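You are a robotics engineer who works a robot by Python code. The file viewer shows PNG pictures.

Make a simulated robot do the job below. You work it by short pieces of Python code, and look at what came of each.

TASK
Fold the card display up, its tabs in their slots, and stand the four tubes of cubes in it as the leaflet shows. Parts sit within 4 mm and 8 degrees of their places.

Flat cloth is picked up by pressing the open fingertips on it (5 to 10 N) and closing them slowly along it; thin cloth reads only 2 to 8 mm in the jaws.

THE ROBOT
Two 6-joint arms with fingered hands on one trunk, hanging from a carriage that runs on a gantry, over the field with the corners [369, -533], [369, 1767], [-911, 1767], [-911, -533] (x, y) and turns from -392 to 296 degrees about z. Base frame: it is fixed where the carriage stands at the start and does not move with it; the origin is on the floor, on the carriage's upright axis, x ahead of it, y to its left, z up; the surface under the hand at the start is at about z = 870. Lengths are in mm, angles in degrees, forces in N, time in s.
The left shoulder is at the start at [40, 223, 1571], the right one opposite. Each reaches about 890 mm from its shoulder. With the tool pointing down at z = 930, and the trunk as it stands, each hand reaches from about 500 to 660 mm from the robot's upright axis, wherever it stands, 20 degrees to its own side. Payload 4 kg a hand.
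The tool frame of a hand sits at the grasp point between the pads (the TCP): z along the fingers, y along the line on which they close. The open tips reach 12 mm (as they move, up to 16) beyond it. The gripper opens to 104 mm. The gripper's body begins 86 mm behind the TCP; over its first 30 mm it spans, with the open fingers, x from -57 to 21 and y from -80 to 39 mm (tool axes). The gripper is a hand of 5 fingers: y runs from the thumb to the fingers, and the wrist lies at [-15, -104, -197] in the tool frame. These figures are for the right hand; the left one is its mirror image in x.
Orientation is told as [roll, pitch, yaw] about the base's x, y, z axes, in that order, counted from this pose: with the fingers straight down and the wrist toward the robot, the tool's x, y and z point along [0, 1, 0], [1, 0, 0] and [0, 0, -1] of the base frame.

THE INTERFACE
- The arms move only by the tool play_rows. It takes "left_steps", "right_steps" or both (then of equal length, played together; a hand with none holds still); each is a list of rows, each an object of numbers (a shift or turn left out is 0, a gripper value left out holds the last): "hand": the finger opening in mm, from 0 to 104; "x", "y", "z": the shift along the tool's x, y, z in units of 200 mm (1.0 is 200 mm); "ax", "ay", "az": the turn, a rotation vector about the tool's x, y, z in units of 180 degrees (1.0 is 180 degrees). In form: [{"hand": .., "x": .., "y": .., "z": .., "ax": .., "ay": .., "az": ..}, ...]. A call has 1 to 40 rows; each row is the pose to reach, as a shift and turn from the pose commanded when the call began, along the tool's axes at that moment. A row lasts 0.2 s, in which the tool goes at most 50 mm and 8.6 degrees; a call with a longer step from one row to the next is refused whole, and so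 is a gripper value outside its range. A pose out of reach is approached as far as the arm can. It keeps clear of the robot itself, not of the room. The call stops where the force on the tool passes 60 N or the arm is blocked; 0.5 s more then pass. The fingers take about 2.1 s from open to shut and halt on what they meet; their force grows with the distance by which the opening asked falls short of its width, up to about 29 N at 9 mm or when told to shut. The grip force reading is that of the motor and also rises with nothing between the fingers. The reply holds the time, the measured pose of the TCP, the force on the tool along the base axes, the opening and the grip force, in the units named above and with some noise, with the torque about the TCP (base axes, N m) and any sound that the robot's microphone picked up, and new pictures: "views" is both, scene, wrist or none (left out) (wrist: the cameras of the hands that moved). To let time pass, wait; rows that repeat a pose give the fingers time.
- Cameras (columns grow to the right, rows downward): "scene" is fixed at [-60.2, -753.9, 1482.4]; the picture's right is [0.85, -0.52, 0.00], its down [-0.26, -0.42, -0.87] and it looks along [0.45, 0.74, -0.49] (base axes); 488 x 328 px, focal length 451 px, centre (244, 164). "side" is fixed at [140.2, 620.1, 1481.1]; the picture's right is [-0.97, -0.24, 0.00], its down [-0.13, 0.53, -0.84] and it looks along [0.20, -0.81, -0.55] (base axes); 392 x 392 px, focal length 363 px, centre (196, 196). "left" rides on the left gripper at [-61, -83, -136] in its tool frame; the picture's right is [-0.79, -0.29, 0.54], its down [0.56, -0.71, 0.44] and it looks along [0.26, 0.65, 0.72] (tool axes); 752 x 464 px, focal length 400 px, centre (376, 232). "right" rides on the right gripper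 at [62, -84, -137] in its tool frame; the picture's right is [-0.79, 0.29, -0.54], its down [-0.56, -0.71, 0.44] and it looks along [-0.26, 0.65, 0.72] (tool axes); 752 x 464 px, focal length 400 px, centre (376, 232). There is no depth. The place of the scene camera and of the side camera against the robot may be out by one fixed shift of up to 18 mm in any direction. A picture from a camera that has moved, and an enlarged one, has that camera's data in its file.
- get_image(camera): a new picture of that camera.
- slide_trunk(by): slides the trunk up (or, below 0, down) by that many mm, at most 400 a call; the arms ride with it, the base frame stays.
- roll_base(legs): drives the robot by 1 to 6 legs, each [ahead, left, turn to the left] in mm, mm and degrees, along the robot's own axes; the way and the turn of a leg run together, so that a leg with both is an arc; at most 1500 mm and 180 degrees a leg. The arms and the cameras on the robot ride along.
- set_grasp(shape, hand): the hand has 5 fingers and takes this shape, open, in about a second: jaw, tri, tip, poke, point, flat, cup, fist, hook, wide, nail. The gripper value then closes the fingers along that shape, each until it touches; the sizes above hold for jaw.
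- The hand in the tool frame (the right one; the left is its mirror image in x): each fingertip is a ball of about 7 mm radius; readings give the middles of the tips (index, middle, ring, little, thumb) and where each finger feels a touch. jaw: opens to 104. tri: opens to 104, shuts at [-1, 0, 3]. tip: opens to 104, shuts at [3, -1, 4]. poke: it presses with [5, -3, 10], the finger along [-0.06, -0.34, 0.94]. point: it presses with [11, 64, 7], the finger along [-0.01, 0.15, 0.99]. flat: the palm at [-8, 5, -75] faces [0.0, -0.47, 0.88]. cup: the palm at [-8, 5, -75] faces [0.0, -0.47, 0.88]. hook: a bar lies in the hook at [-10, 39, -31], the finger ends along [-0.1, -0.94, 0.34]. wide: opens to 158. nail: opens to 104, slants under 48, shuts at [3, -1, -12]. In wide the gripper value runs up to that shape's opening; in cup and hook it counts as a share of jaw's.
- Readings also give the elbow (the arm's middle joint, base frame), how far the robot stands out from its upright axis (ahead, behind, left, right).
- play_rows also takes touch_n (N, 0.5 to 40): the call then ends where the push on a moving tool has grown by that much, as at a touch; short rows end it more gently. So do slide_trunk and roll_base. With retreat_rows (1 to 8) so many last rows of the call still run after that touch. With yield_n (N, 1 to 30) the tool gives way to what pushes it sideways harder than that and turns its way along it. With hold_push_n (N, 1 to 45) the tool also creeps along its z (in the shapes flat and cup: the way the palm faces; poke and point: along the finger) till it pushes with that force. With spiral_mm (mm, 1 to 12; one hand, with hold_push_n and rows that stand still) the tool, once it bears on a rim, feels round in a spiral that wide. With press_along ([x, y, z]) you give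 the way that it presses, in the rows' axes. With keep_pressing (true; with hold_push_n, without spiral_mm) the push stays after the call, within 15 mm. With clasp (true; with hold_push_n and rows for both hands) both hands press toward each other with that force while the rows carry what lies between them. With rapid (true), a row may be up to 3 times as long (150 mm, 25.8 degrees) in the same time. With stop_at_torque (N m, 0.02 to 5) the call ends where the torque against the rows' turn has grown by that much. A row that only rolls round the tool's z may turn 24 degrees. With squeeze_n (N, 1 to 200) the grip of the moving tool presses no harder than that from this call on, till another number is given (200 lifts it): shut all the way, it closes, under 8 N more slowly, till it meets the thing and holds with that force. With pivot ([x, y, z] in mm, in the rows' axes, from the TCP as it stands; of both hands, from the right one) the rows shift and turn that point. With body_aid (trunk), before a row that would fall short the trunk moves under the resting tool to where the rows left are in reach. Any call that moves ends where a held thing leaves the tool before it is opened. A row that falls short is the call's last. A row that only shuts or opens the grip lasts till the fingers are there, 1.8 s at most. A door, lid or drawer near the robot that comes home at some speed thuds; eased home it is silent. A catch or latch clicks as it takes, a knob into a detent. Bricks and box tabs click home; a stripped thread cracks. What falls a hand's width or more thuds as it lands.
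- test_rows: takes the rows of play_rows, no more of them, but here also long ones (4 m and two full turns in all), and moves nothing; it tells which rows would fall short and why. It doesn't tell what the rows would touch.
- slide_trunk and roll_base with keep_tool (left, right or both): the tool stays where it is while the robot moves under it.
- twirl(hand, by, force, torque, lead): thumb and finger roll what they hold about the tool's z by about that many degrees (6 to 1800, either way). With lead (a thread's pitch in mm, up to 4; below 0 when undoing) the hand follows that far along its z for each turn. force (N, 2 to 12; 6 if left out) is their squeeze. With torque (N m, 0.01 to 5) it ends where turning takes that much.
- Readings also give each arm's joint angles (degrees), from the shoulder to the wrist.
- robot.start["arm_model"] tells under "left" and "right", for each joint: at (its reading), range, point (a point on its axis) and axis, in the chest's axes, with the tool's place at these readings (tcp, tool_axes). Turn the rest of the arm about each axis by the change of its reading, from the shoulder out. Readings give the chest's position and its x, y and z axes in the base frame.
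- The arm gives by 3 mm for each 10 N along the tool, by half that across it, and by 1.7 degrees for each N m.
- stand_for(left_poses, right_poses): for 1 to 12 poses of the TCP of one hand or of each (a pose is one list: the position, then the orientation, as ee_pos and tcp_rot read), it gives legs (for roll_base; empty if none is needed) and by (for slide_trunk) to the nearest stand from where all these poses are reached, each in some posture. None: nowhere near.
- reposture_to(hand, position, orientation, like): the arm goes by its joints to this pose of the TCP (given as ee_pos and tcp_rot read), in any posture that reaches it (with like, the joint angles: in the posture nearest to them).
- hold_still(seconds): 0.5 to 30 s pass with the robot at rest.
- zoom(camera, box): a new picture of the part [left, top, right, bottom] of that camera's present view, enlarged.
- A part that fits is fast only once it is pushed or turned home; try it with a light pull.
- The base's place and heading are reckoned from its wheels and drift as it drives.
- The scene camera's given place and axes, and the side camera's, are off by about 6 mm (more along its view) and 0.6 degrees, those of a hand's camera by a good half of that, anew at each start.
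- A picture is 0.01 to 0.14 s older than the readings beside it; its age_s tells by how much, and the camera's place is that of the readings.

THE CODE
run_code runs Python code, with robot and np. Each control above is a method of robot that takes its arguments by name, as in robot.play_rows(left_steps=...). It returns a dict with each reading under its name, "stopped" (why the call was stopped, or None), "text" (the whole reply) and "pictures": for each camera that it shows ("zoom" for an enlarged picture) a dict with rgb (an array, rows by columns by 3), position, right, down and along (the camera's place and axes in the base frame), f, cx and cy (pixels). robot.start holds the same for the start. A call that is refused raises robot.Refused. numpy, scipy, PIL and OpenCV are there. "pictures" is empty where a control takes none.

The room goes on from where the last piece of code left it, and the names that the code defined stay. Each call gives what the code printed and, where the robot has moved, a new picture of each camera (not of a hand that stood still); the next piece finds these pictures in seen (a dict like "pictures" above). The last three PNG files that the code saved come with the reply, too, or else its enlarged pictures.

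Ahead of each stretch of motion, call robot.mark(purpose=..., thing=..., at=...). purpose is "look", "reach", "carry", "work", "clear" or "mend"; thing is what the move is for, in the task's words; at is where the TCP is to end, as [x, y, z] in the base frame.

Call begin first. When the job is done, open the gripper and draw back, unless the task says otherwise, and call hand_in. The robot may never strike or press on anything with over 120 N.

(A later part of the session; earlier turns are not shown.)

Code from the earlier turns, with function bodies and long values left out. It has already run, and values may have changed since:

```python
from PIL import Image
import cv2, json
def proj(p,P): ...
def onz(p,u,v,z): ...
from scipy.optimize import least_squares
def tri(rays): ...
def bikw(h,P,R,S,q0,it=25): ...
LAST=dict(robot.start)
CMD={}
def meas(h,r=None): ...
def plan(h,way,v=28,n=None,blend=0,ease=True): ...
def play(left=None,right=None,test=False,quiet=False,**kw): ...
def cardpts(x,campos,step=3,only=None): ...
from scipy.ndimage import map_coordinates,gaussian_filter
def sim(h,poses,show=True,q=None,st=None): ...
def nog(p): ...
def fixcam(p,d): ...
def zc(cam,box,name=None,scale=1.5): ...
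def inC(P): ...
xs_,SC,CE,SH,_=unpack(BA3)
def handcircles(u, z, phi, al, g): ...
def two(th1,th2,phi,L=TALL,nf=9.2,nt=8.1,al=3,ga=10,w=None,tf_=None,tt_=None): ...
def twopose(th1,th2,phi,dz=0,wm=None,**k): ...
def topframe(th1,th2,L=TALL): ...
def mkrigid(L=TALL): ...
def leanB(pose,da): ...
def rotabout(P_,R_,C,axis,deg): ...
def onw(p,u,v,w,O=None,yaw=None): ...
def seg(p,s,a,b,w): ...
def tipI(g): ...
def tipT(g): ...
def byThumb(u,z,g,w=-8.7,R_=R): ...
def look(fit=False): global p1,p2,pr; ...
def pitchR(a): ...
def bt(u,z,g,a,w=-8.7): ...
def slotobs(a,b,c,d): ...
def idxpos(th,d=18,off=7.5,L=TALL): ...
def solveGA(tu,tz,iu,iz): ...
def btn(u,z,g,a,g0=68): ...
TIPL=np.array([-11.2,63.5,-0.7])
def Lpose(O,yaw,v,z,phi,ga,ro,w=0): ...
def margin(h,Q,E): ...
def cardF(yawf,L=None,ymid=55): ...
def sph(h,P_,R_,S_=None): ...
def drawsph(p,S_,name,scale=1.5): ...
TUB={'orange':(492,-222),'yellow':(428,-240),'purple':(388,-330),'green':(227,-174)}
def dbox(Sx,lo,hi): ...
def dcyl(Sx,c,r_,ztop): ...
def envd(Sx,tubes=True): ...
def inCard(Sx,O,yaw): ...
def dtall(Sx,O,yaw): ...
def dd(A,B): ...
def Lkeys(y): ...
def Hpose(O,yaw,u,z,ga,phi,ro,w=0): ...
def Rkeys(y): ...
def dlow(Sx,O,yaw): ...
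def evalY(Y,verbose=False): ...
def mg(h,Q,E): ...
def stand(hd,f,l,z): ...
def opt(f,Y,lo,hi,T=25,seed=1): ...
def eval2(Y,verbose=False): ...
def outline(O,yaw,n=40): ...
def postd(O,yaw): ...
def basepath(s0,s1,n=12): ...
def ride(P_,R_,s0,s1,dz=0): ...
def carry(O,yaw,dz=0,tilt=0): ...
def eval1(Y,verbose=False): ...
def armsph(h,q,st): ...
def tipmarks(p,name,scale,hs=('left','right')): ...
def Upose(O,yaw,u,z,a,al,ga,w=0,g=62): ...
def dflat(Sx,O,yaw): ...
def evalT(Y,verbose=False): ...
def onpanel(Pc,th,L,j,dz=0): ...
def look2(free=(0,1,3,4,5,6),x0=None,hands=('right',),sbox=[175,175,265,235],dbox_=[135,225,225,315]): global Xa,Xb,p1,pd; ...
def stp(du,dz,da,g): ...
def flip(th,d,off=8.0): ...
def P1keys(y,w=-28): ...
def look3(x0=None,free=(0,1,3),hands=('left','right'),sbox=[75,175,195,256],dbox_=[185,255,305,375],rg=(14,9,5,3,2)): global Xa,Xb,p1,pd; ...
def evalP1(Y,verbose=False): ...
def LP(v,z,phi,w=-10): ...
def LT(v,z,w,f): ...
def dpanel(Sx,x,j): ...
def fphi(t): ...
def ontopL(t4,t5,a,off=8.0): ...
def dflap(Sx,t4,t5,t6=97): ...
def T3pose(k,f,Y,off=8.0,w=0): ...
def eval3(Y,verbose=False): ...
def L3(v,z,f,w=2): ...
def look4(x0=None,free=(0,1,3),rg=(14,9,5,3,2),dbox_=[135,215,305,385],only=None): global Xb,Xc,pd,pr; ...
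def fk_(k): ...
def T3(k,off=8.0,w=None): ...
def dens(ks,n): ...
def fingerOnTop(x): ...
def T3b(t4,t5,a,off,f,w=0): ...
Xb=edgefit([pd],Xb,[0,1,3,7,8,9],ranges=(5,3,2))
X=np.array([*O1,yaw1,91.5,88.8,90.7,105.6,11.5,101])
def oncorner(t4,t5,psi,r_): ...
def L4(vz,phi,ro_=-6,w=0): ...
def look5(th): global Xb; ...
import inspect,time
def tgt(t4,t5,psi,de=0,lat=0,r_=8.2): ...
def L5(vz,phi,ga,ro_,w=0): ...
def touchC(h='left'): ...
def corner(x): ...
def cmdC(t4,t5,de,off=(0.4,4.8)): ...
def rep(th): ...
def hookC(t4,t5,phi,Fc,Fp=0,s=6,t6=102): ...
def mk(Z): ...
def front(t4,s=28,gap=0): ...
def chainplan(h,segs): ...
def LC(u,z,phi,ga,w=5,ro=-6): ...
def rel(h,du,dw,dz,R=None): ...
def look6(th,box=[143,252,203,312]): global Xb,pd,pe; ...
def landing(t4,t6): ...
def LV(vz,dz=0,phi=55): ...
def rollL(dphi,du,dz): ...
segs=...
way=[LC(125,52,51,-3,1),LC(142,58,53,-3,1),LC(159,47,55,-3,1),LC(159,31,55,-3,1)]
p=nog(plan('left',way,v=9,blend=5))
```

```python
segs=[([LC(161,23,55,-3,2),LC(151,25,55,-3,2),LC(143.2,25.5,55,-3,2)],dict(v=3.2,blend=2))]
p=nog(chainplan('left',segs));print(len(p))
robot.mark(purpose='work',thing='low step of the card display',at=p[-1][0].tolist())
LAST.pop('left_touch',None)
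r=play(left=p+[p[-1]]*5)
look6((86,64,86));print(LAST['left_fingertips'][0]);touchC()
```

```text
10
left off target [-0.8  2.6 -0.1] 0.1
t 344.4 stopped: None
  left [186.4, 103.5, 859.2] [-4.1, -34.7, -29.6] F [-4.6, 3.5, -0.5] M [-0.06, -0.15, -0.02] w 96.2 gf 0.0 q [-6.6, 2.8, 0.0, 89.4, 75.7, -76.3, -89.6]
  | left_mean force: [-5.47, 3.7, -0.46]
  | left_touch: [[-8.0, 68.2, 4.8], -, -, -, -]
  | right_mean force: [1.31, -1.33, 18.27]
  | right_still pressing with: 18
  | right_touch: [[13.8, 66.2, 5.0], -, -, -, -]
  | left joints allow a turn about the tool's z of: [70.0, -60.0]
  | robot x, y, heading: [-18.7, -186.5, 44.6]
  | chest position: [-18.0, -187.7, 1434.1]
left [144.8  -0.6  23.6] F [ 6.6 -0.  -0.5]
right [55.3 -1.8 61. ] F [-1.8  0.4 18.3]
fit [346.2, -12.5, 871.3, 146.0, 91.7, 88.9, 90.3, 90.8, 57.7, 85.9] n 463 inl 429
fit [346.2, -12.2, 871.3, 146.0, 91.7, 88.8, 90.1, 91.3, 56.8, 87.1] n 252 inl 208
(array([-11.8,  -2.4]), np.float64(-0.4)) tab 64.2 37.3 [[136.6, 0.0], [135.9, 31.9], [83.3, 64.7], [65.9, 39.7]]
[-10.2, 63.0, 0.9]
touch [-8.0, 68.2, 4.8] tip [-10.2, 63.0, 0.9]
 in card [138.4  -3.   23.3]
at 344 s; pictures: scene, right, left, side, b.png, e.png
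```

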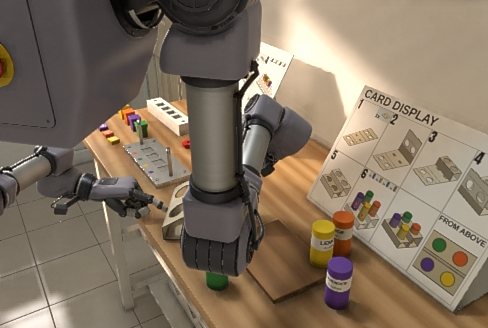

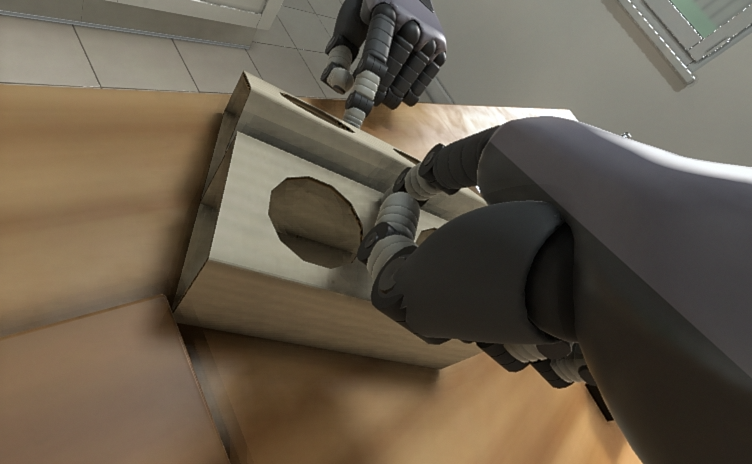

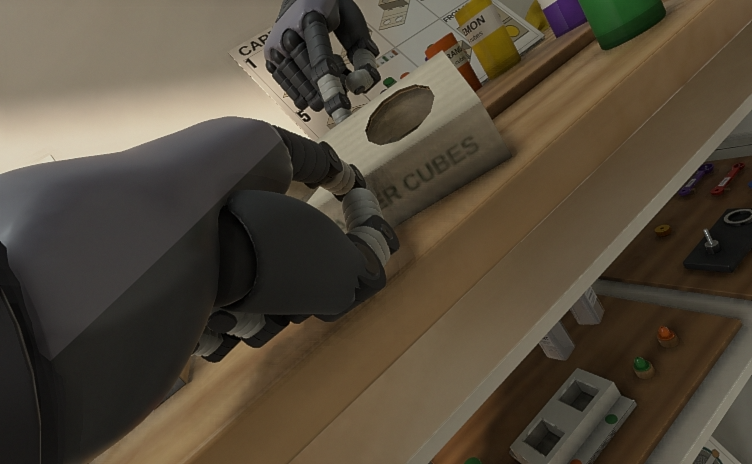

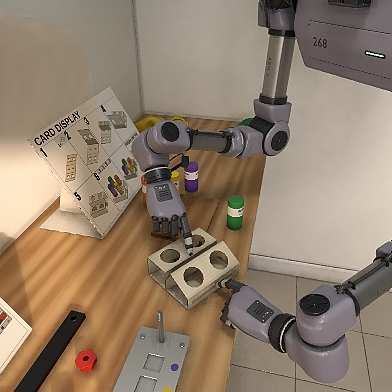

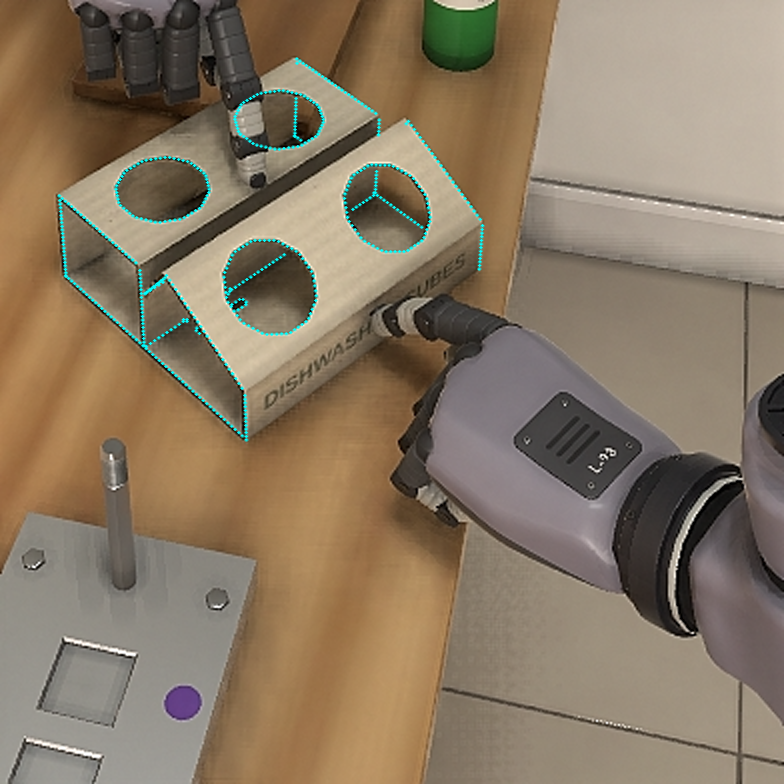

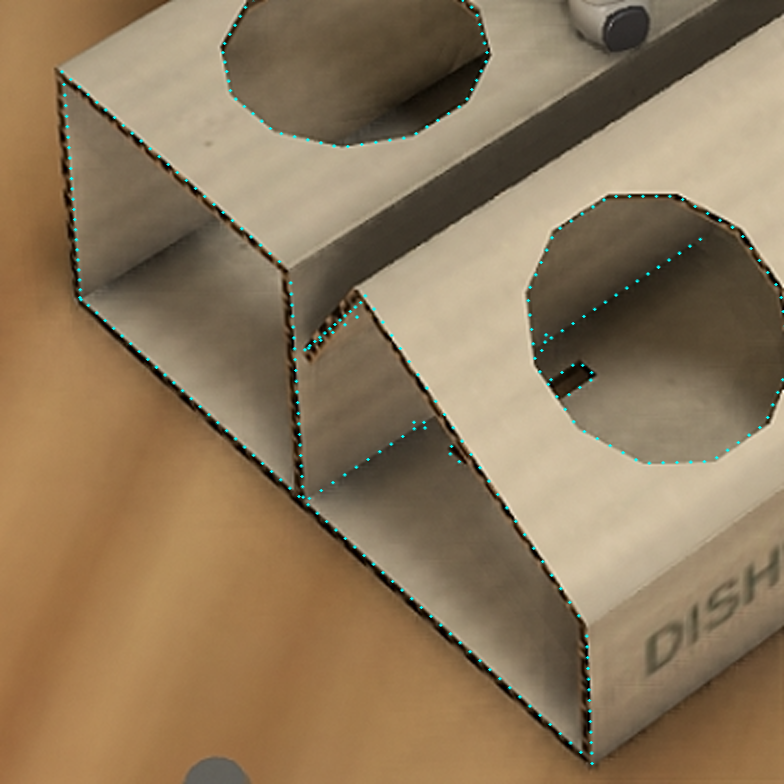

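```python
def LV(vz,dz=0,phi=55): return L5(np.array(vz)+[0,dz],phi,-3,-6,2)
segs=[([LC(150,27,55,-3,2),LC(149,44,55,-3,2),LC(133,53.5,55,-3,2),LV(ontopL(91,57,21,10))],dict(v=8,blend=4)),([LV(ontopL(91,67,18.5,6.3)),LV(ontopL(91,79,16,5.6))],dict(v=2.5))]
p=nog(chainplan('left',segs));print(len(p),np.array([inC(x[0]+x[1]@TIPL) for x in p]).round(1)[:,[0,2]].T)
robot.mark(purpose='work',thing='low step of the card display',at=p[-1][0].tolist())
LAST.pop('left_touch',None)
r=play(left=p+[p[-1]]*2)
look6((91,79,93));print(LAST['left_fingertips'][0]);touchC();print(landing(Xb[7],Xb[9]))
```

```text
16 [[145.  148.6 149.5 148.6 143.3 136.5 129.5 125.  123.5 123.3 122.8 122.  121.3 121.3 121.3 121.3]
 [ 25.9  27.7  34.7  42.4  47.4  51.4  52.7  51.8  51.5  50.9  49.5  47.   44.6  42.2  40.7  40.2]]
left off target [ 0.4  0.1 -0.2] 0.1
t 348.5 stopped: None
  left [205.8, 88.8, 873.8] [-4.1, -34.8, -29.6] F [0.9, -0.9, 2.9] M [-0.07, -0.06, -0.01] w 0.1 gf 0.0 q [-6.9, -0.8, 0.0, 92.6, 71.5, -77.2, -86.7]
  | left_mean force: [0.22, -0.73, 2.55]
  | left_touch: [[-12.0, 62.2, 3.6], -, -, -, -]
  | right_mean force: [0.02, -0.62, 17.16]
  | right_still pressing with: 18
  | right_touch: [[14.5, 65.7, 4.9], -, -, -, -]
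  | left joints allow a turn about the tool's z of: [70.0, -40.0]
  | robot x, y, heading: [-18.7, -186.5, 44.6]
  | chest position: [-17.5, -188.1, 1434.1]
left [120.7   2.2  38.5] F [-0.6  0.5  2.6]
right [55.3 -2.7 61.1] F [-0.4  0.5 17.2]
fit [346.1, -12.4, 871.3, 146.0, 91.7, 88.8, 90.3, 90.3, 82.2, 91.5] n 452 inl 421
fit [346.1, -12.2, 871.3, 146.0, 91.6, 89.1, 89.5, 90.6, 81.8, 92.0] n 250 inl 220
(array([16.5,  4.5]), np.float64(2.5)) tab 71.5 6.8 [[136.6, 0.0], [136.2, 31.9], [74.8, 40.1], [71.8, 9.8]]
[-11.7, 62.9, 0.7]
touch [-12.0, 62.2, 3.6] tip [-11.7, 62.9, 0.7]
 in card [119.6   2.7  35.8]
73.9
at 349 s; pictures: scene, left, side, b.png, e.png
```

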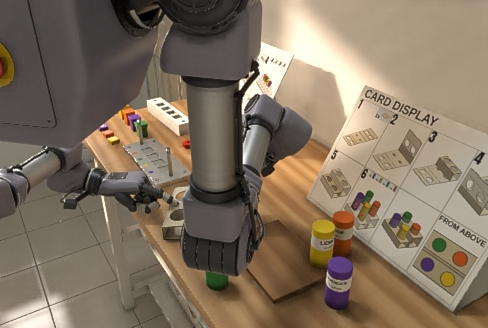

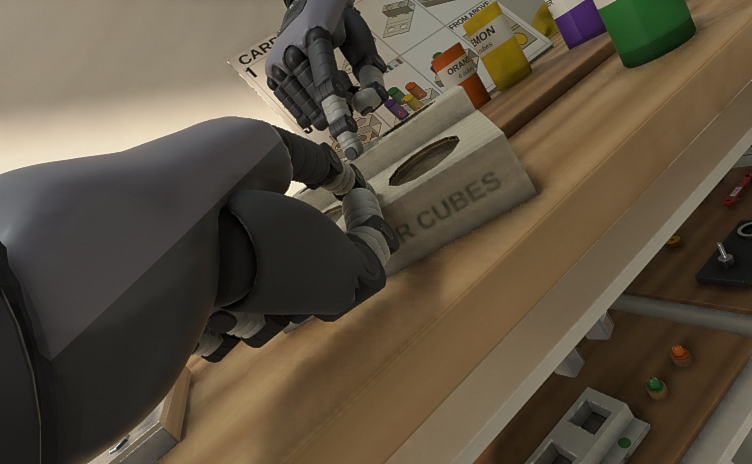

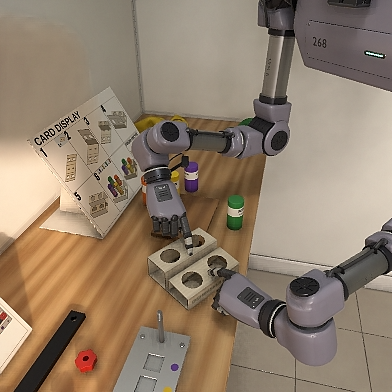

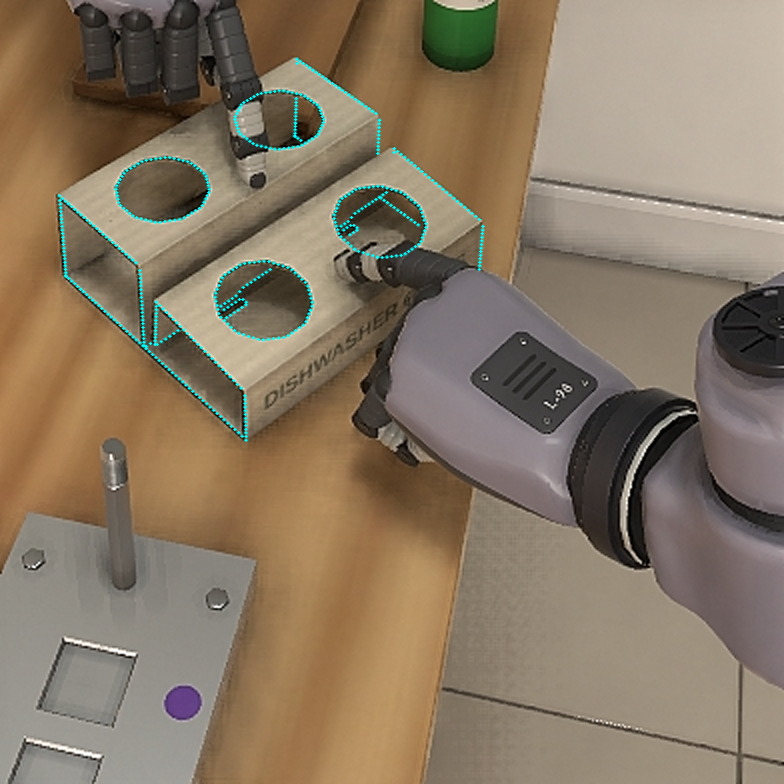

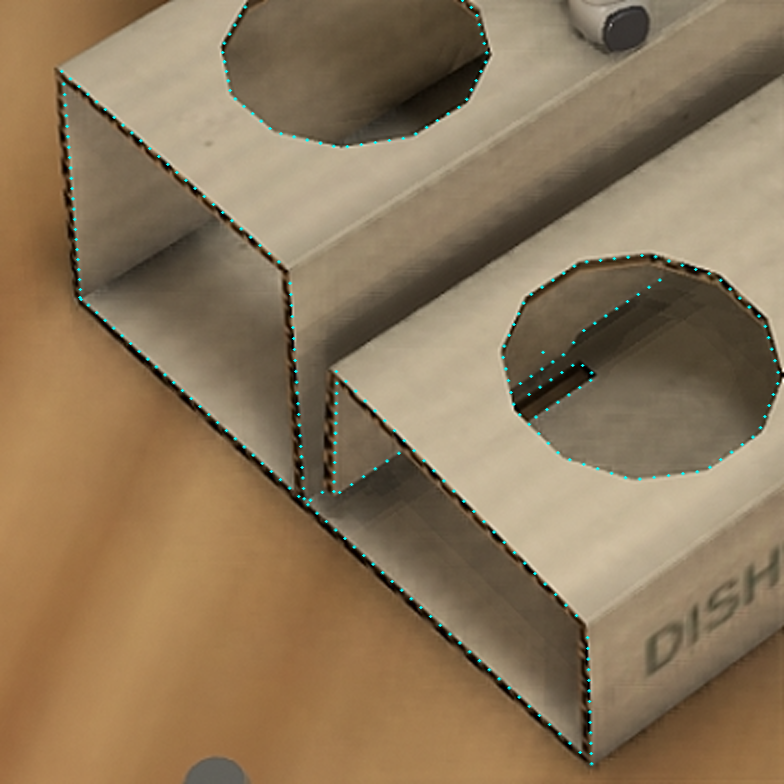

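```python
p=nog(plan('left',[rel('left',.6,0,-5.5)],n=6,ease=False))
robot.mark(purpose='work',thing='tabs of the low step',at=p[-1][0].tolist())
LAST.pop('left_touch',None)
r=play(left=p+[p[-1]]*2)
look6((90.5,88,92));print(LAST['left_fingertips'][0]);touchC()
```

```text
left off target [ 2.5 -0.5  2.1] 0.3
t 350.8 stopped: None
  left [207.4, 88.5, 870.6] [-4.2, -35.1, -29.6] F [0.8, -1.2, 5.5] M [-0.14, -0.19, -0.02] w 95.9 gf 0.1 q [-6.6, -0.7, 0.0, 91.4, 72.1, -76.9, -87.6]
  | left_mean force: [0.58, -1.18, 5.13]
  | left_touch: [[-10.9, 62.0, 3.3], -, -, -, -]
  | right_mean force: [-0.38, -0.28, 17.32]
  | right_still pressing with: 18
  | right_touch: [[14.0, 65.7, 4.5], -, -, -, -]
  | left joints allow a turn about the tool's z of: [70.0, -50.0]
  | robot x, y, heading: [-18.7, -186.5, 44.6]
  | chest position: [-17.5, -188.0, 1434.1]
  | heard: click, click
left [119.6   1.5  37.1] F [-1.1  0.7  5.1]
right [55.4 -2.8 61. ] F [ 0.2  0.4 17.3]
fit [346.1, -12.4, 871.3, 146.0, 91.7, 88.8, 90.3, 90.3, 88.3, 91.2] n 448 inl 416
fit [346.2, -12.2, 871.3, 146.0, 91.7, 88.9, 89.6, 90.2, 88.2, 91.7] n 245 inl 222
(array([17.2,  4.7]), np.float64(1.8)) tab 74.6 0.2 [[136.6, 0.0], [136.5, 31.9], [74.5, 33.6], [74.6, 3.2]]
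[-11.7, 63.6, -0.6]
touch [-10.9, 62.0, 3.3] tip [-11.7, 63.6, -0.6]
 in card [118.6   0.9  32.9]
at 351 s; pictures: scene, left, side, b.png, e.png
```

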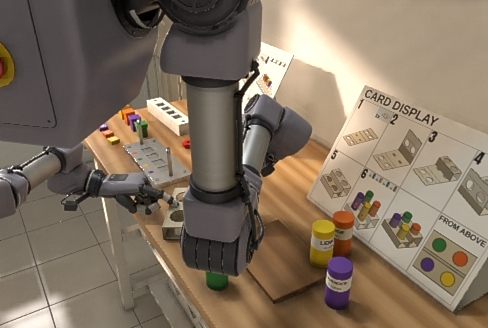

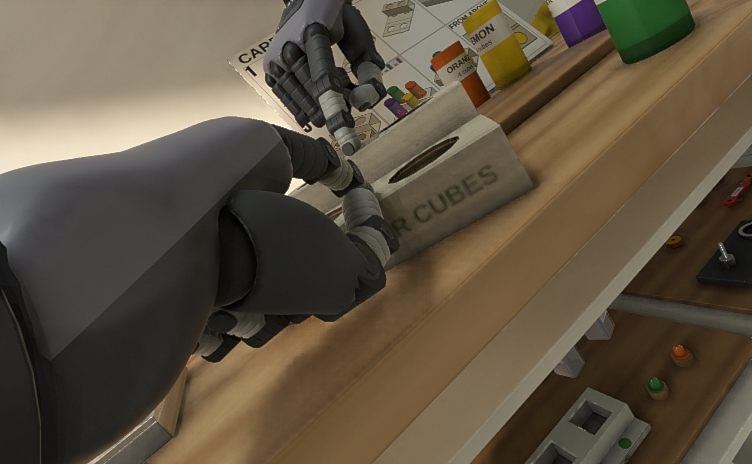

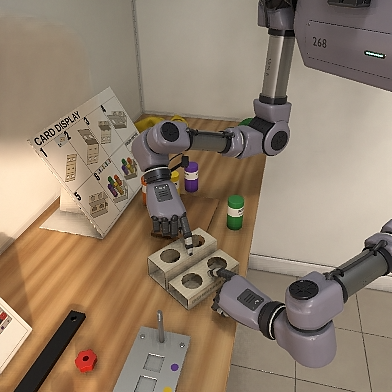

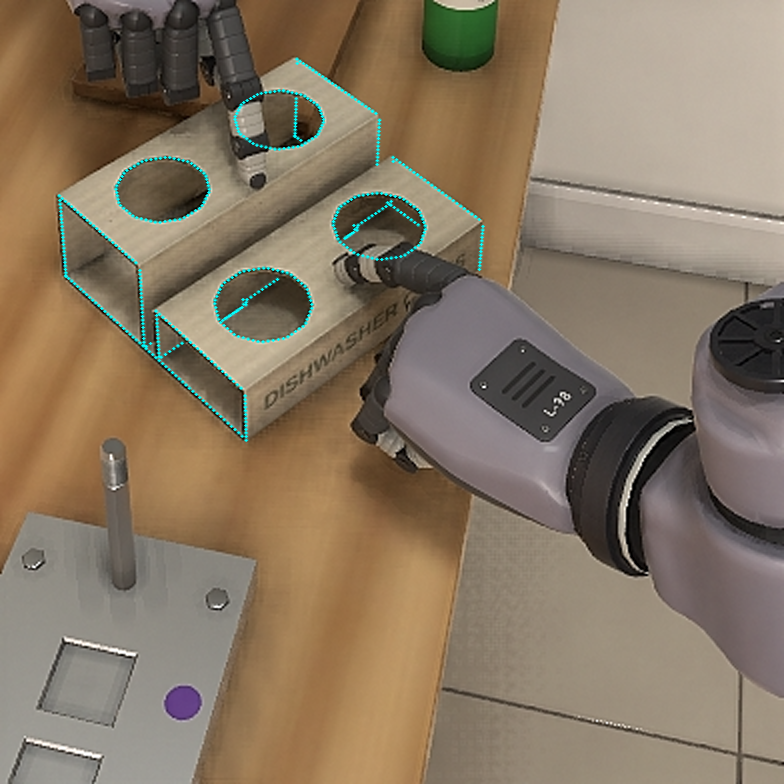

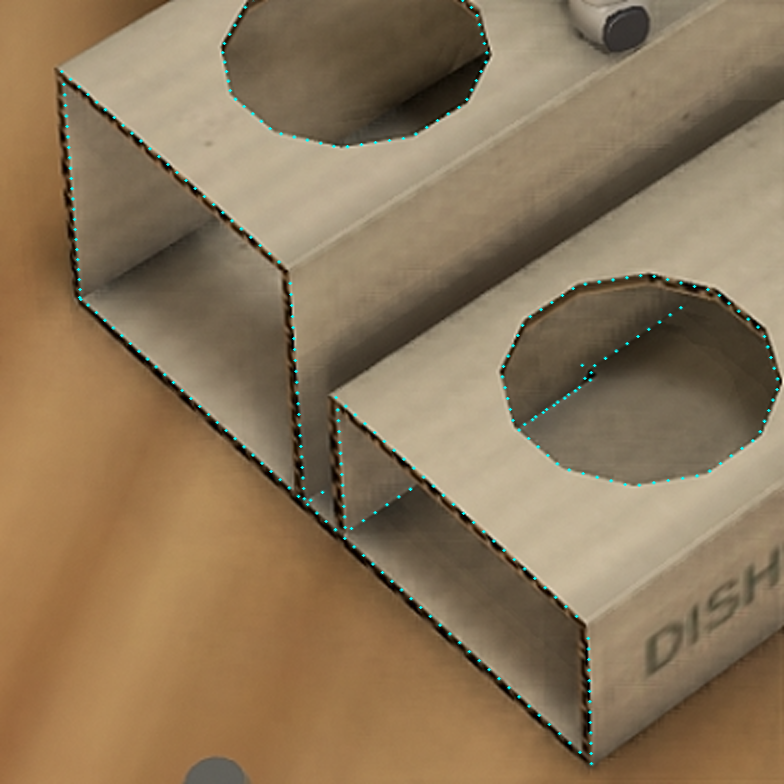

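```python
w_=rollL(4,-16,-1.5);sim('left',[w_])
p=nog(plan('left',[w_],n=8,ease=False))
robot.mark(purpose='work',thing='tabs of the low step',at=p[-1][0].tolist())
LAST.pop('left_touch',None)
r=play(left=p+[p[-1]]*2)
look6((91.5,88,92));print(LAST['left_fingertips'][0]);touchC()
```

```text
[[ -7  -5  94  63 -78 -85   0   9]]
left off target [-0.2  1.4  3.4] 1.3
t 353.3 stopped: None
  left [216.0, 83.0, 874.2] [-3.6, -32.1, -30.3] F [-6.7, 3.8, 10.8] M [-0.5, -0.61, -0.08] w 95.9 gf 0.1 q [-6.6, -3.8, 0.0, 93.7, 65.6, -78.2, -85.2]
  | left_mean force: [-7.14, 3.81, 11.83]
  | left_touch: [[-10.9, 60.1, 4.0], -, -, -, -]
  | right_mean force: [1.14, -1.81, 18.77]
  | right_still pressing with: 18
  | right_touch: [[13.0, 64.8, 4.8], -, -, -, -]
  | left joints allow a turn about the tool's z of: [60.0, -30.0]
  | robot x, y, heading: [-18.7, -186.5, 44.6]
  | chest position: [-17.9, -187.6, 1434.1]
left [109.    1.3  36.4] F [ 8.1  0.8 11.8]
right [55.8 -2.9 61.5] F [-2.   0.9 18.8]
fit [346.1, -12.4, 871.3, 146.0, 91.7, 88.8, 90.3, 91.4, 88.2, 91.1] n 442 inl 402
fit [346.1, -12.2, 871.3, 146.0, 91.7, 89.0, 89.5, 91.4, 88.2, 91.5] n 248 inl 215
(array([27. ,  4.3]), np.float64(1.6)) tab 74.4 -1.1 [[136.6, 0.0], [135.8, 31.9], [73.8, 32.3], [74.4, 1.9]]
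[-11.1, 61.6, -0.2]
touch [-10.9, 60.1, 4.0] tip [-11.1, 61.6, -0.2]
 in card [108.    1.3  32. ]
at 353 s; pictures: scene, right, left, side, b.png, e.png
```

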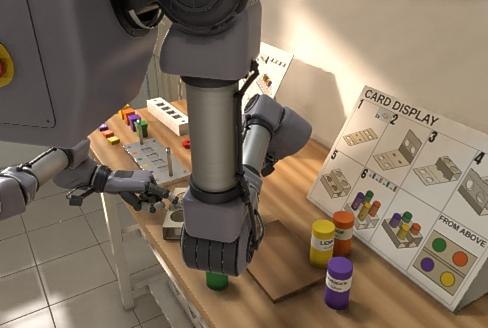

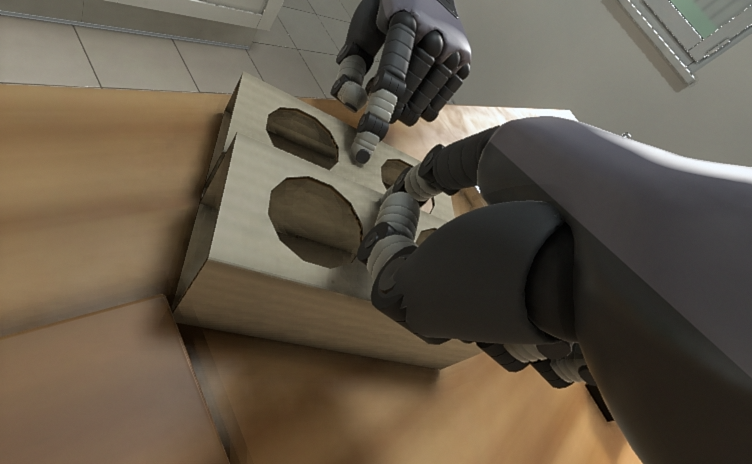

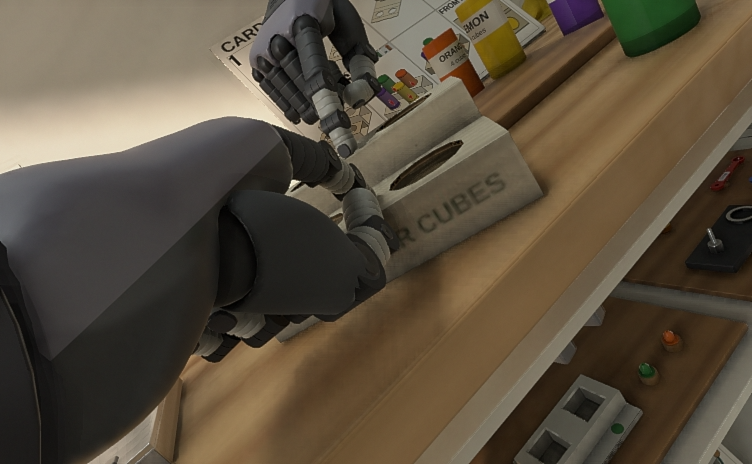

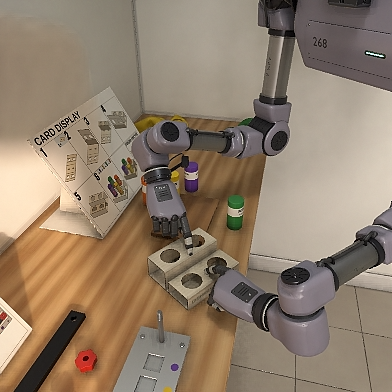

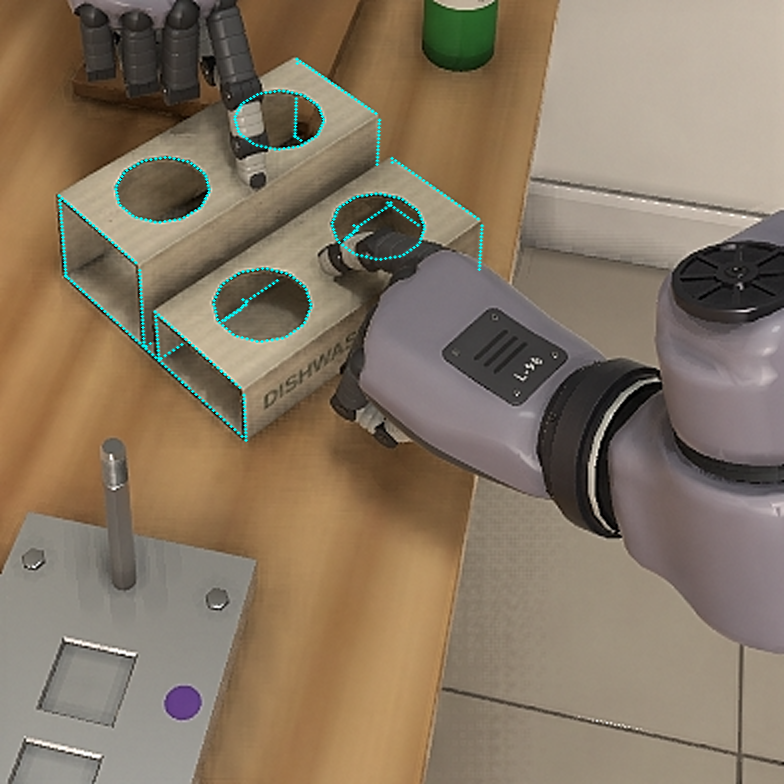

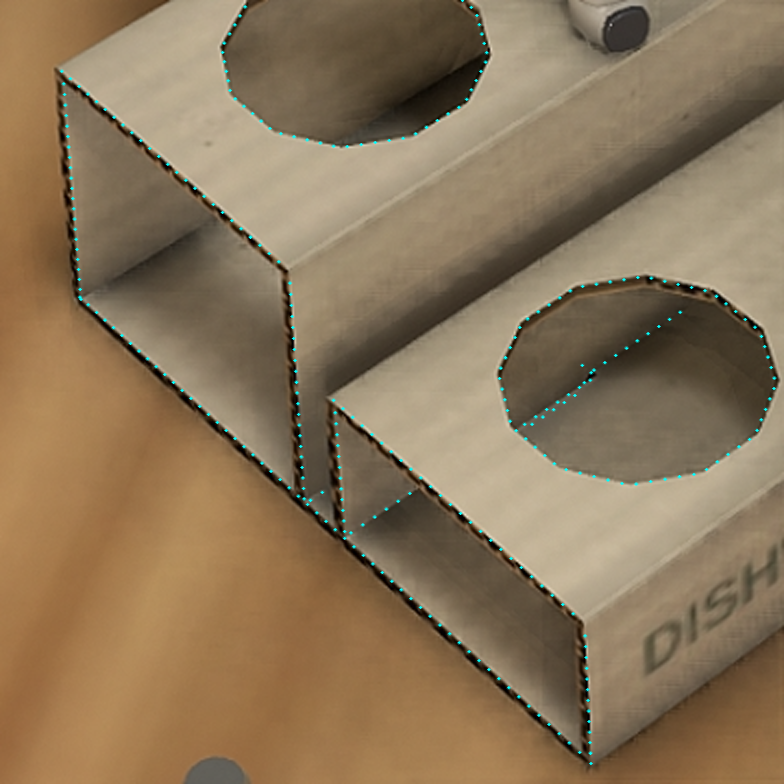

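```python
X[:]=Xb;X[3]=146.05;O1=X[:3].copy();yaw1=X[3];print(X.round(1))
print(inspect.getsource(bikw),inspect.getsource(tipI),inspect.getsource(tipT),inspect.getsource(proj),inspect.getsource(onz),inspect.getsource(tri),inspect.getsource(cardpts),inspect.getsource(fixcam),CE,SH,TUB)
a=zc('scene',[320,85,488,300],'a.png',1.8)
b=zc('scene',[295,200,375,315],'b.png',1.5)
c=zc('side',[130,150,260,245],'c.png',2)
```

```text
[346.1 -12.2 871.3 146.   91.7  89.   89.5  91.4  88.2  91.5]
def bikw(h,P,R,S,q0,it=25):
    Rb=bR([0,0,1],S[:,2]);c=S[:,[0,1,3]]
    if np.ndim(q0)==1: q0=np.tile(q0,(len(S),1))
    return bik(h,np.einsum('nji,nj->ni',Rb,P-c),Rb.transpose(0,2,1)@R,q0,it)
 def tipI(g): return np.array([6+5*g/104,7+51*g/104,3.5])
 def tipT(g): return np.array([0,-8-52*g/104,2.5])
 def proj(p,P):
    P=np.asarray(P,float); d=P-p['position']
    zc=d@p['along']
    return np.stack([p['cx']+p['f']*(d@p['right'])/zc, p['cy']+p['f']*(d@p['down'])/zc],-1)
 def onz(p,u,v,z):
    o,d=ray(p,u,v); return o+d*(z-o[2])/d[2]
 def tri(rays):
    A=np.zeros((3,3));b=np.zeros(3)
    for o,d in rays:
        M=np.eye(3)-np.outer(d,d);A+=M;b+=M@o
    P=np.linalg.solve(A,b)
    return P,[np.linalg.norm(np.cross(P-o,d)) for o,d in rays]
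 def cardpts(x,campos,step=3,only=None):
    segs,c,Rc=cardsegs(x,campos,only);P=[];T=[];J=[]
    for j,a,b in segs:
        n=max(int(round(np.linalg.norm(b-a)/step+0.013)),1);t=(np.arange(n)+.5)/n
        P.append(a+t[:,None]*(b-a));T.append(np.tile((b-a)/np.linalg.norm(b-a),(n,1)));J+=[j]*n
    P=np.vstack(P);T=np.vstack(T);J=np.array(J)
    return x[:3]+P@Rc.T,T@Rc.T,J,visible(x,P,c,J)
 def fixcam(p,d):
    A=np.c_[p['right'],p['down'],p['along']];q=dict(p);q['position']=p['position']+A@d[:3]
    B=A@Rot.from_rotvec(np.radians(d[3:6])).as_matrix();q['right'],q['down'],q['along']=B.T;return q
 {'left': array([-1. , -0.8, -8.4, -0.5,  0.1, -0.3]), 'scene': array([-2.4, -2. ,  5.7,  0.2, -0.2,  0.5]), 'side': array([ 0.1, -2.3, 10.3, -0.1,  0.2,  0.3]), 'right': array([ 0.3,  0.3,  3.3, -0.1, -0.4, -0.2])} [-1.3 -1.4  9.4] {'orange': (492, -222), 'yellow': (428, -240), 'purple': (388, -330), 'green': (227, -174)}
at 353 s; pictures: a.png, b.png, c.png
```

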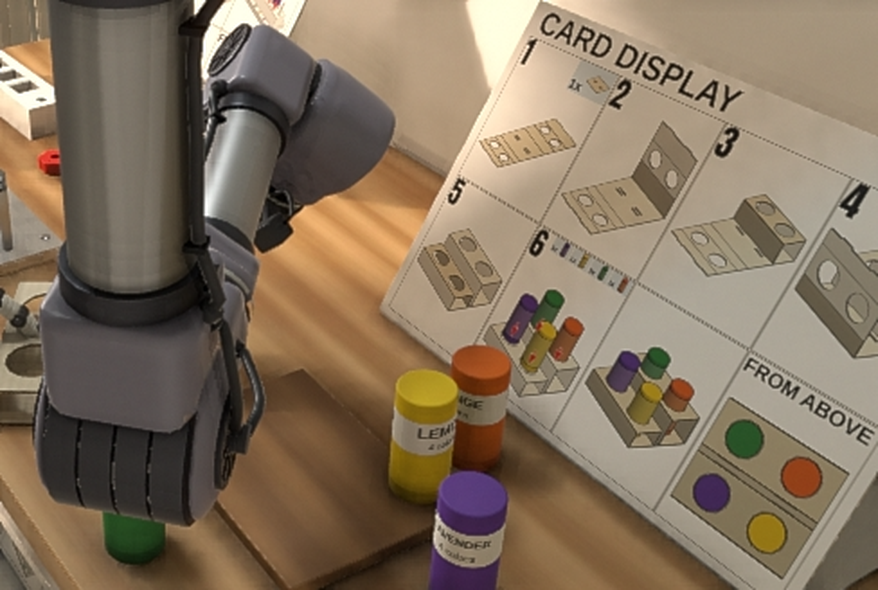

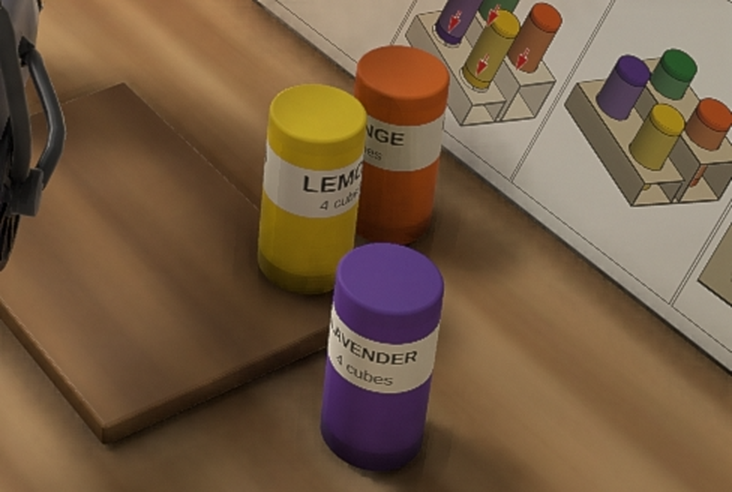

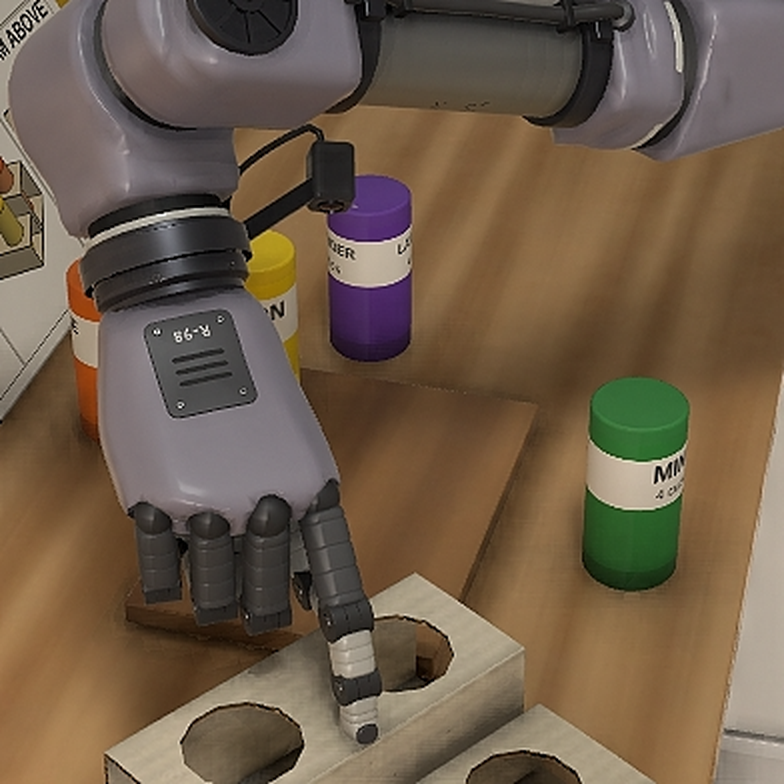

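```python
HUE={'purple':270,'yellow':52,'green':128,'orange':20}
def likeness(rgb,col):
    f=gaussian_filter(rgb.astype(np.float32),(.6,.6,0));r_,g_,b_=f[...,0],f[...,1],f[...,2];s=r_+g_+b_+12
    return {'purple':(b_-g_)/s,'green':(g_-r_)/s,'yellow':(g_-b_)/s*1.0+(g_-r_)/s*.5,'orange':(r_-g_)/s}[col]
def tubepts(t,c,parts='stb',fil=2.0):
    # t: x,y,z of bottom centre, tilt x, tilt y (deg), r, h ; silhouette points and outward 3D normals
    ax=np.array([np.tan(np.radians(t[3])),np.tan(np.radians(t[4])),1.]);ax/=np.linalg.norm(ax);b=t[:3];r_,h=t[5],t[6]
    d=c-b;d=d-ax*(d@ax);D=np.linalg.norm(d);e1=d/D;e2=np.cross(ax,e1);a0=np.arccos(r_/D);P=[];N=[];K=[]
    if 's' in parts:
        for sg in (1,-1):
            n=e1*np.cos(a0)+sg*e2*np.sin(a0)
            for z in np.linspace(4,h-4,30): P.append(b+ax*z+n*r_);N.append(n);K.append(0)
    for key,zc_,angs in (('t',h-fil,np.linspace(a0+.15,2*np.pi-a0-.15,24)),('b',fil,np.linspace(-a0+.15,a0-.15,24))):
        if key in parts:
            for a in angs:
                m=e1*np.cos(a)+e2*np.sin(a);q=b+ax*zc_+m*(r_-fil);v=c-q;v/=np.linalg.norm(v)
                n=m*abs(v@ax)+ax*(1 if key=='t' else -1)*abs(v@m);n/=np.linalg.norm(n);P.append(q+n*fil);N.append(n);K.append(1 if key=='t' else 2)
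    return np.array(P),np.array(N),np.array(K)
def tubefit(ps,col,t0,free,ranges=(25,14,8,4,3),parts='stb',sig=None,thr=.035,verbose=True,keep=None):
    t=np.array(t0,float);free=list(free);G=[likeness(p['rgb'],col) for p in ps]
    for rg in ranges:
        data=[]
        for p,g in zip(ps,G):
            P,N,K=tubepts(t,p['position'],parts);uv=proj(p,P);n=proj(p,P+N*.5)-uv;n/=np.linalg.norm(n,axis=1,keepdims=True)+1e-9
            H,W=g.shape;v=(uv[:,0]>3)&(uv[:,0]<W-3)&(uv[:,1]>3)&(uv[:,1]<H-3)
            if keep is not None: v&=keep(P,K,p)
            s=np.arange(-rg-1.5,rg+1.51,.25);q=uv[:,None]+s[None,:,None]*n[:,None];pr=map_coordinates(g,[q[...,1]-.5,q[...,0]-.5],order=1,mode='nearest')
            gr=pr[:,:-12]-pr[:,12:];sm=s[6:-6];k=(gr*np.exp(-(sm/rg)**2*.5)).argmax(1);v&=gr[np.arange(len(k)),k]>thr
            data.append((p,v,uv+sm[k][:,None]*n,n))
        def rs(y):
            tt=t.copy();tt[free]=y;o=[((proj(p,tubepts(tt,p['position'],parts)[0])-tg)*n).sum(1)[v] for p,v,tg,n in data]
            if sig is not None: o.append((y-np.array(t0,float)[free])/sig)
            return np.concatenate(o)
        f=least_squares(rs,t[free],loss='cauchy',f_scale=max(rg/4,.7),diff_step=None);t[free]=f.x
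    if verbose: print(col,t.round(1).tolist(),'n',[int(d[1].sum()) for d in data],'inl',int((np.abs(f.fun)<1).sum()))
    return t
def tover(p,ts,name,scale=1.5,x=None):
    im=np.ascontiguousarray(cv2.resize(p['rgb'],None,fx=scale,fy=scale,interpolation=cv2.INTER_CUBIC));Ps=[tubepts(t,p['position'])[0] for t in ts]
    for P in Ps:
        for u in proj(p,P)*scale:
            if np.abs(u).max()<5000: cv2.circle(im,(int(u[0]*16),int(u[1]*16)),20,(255,255,255),-1,cv2.LINE_AA,4)
    if x is not None:
        P,T,J,v=cardpts(x,p['position'],2.5);v&=(P-p['position'])@p['along']>20
        for u in proj(p,P[v])*scale:
            if np.abs(u).max()<5000: cv2.circle(im,(int(u[0]*16),int(u[1]*16)),16,(0,255,255),-1,cv2.LINE_AA,4)
    Image.fromarray(im).save(name)
TT={}
for k,(x_,y_) in TUB.items(): TT[k]=np.array([x_,y_,881.8 if k=='yellow' else 869.8,0,0,21.2,90])
TT['purple']=tubefit([b,c],'purple',TT['purple'],[0,1,2,5,6],ranges=(45,25,14,8,4,3))
t1=tubefit([b],'purple',TT['purple'],[0,1,5,6]);t2=tubefit([c],'purple',TT['purple'],[0,1,5,6])
TT['green']=tubefit([c],'green',TT['green'],[0,1,5,6],ranges=(35,25,14,8,4,3))
for k in ('yellow','orange'):
    TT[k][5:]=TT['purple'][5:];TT[k]=tubefit([b],k,TT[k],[0,1,2],ranges=(35,25,14,8,4,3))
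tover(b,TT.values(),'b.png',1.6);tover(c,TT.values(),'c.png',2)
```

```text
purple [385.3, -330.7, 870.8, 0.0, 0.0, 21.3, 88.1] n [108, 98] inl 189
purple [385.4, -330.6, 870.8, 0.0, 0.0, 21.5, 88.0] n [108] inl 102
purple [385.1, -330.3, 870.8, 0.0, 0.0, 20.8, 88.1] n [98] inl 93
green [225.2, -177.4, 869.8, 0.0, 0.0, 21.0, 87.7] n [108] inl 105
yellow [419.5, -245.0, 883.7, 0.0, 0.0, 21.3, 88.1] n [88] inl 70
orange [490.8, -223.9, 864.7, 0.0, 0.0, 21.3, 88.1] n [72] inl 65
at 353 s; pictures: b.png, c.png
```

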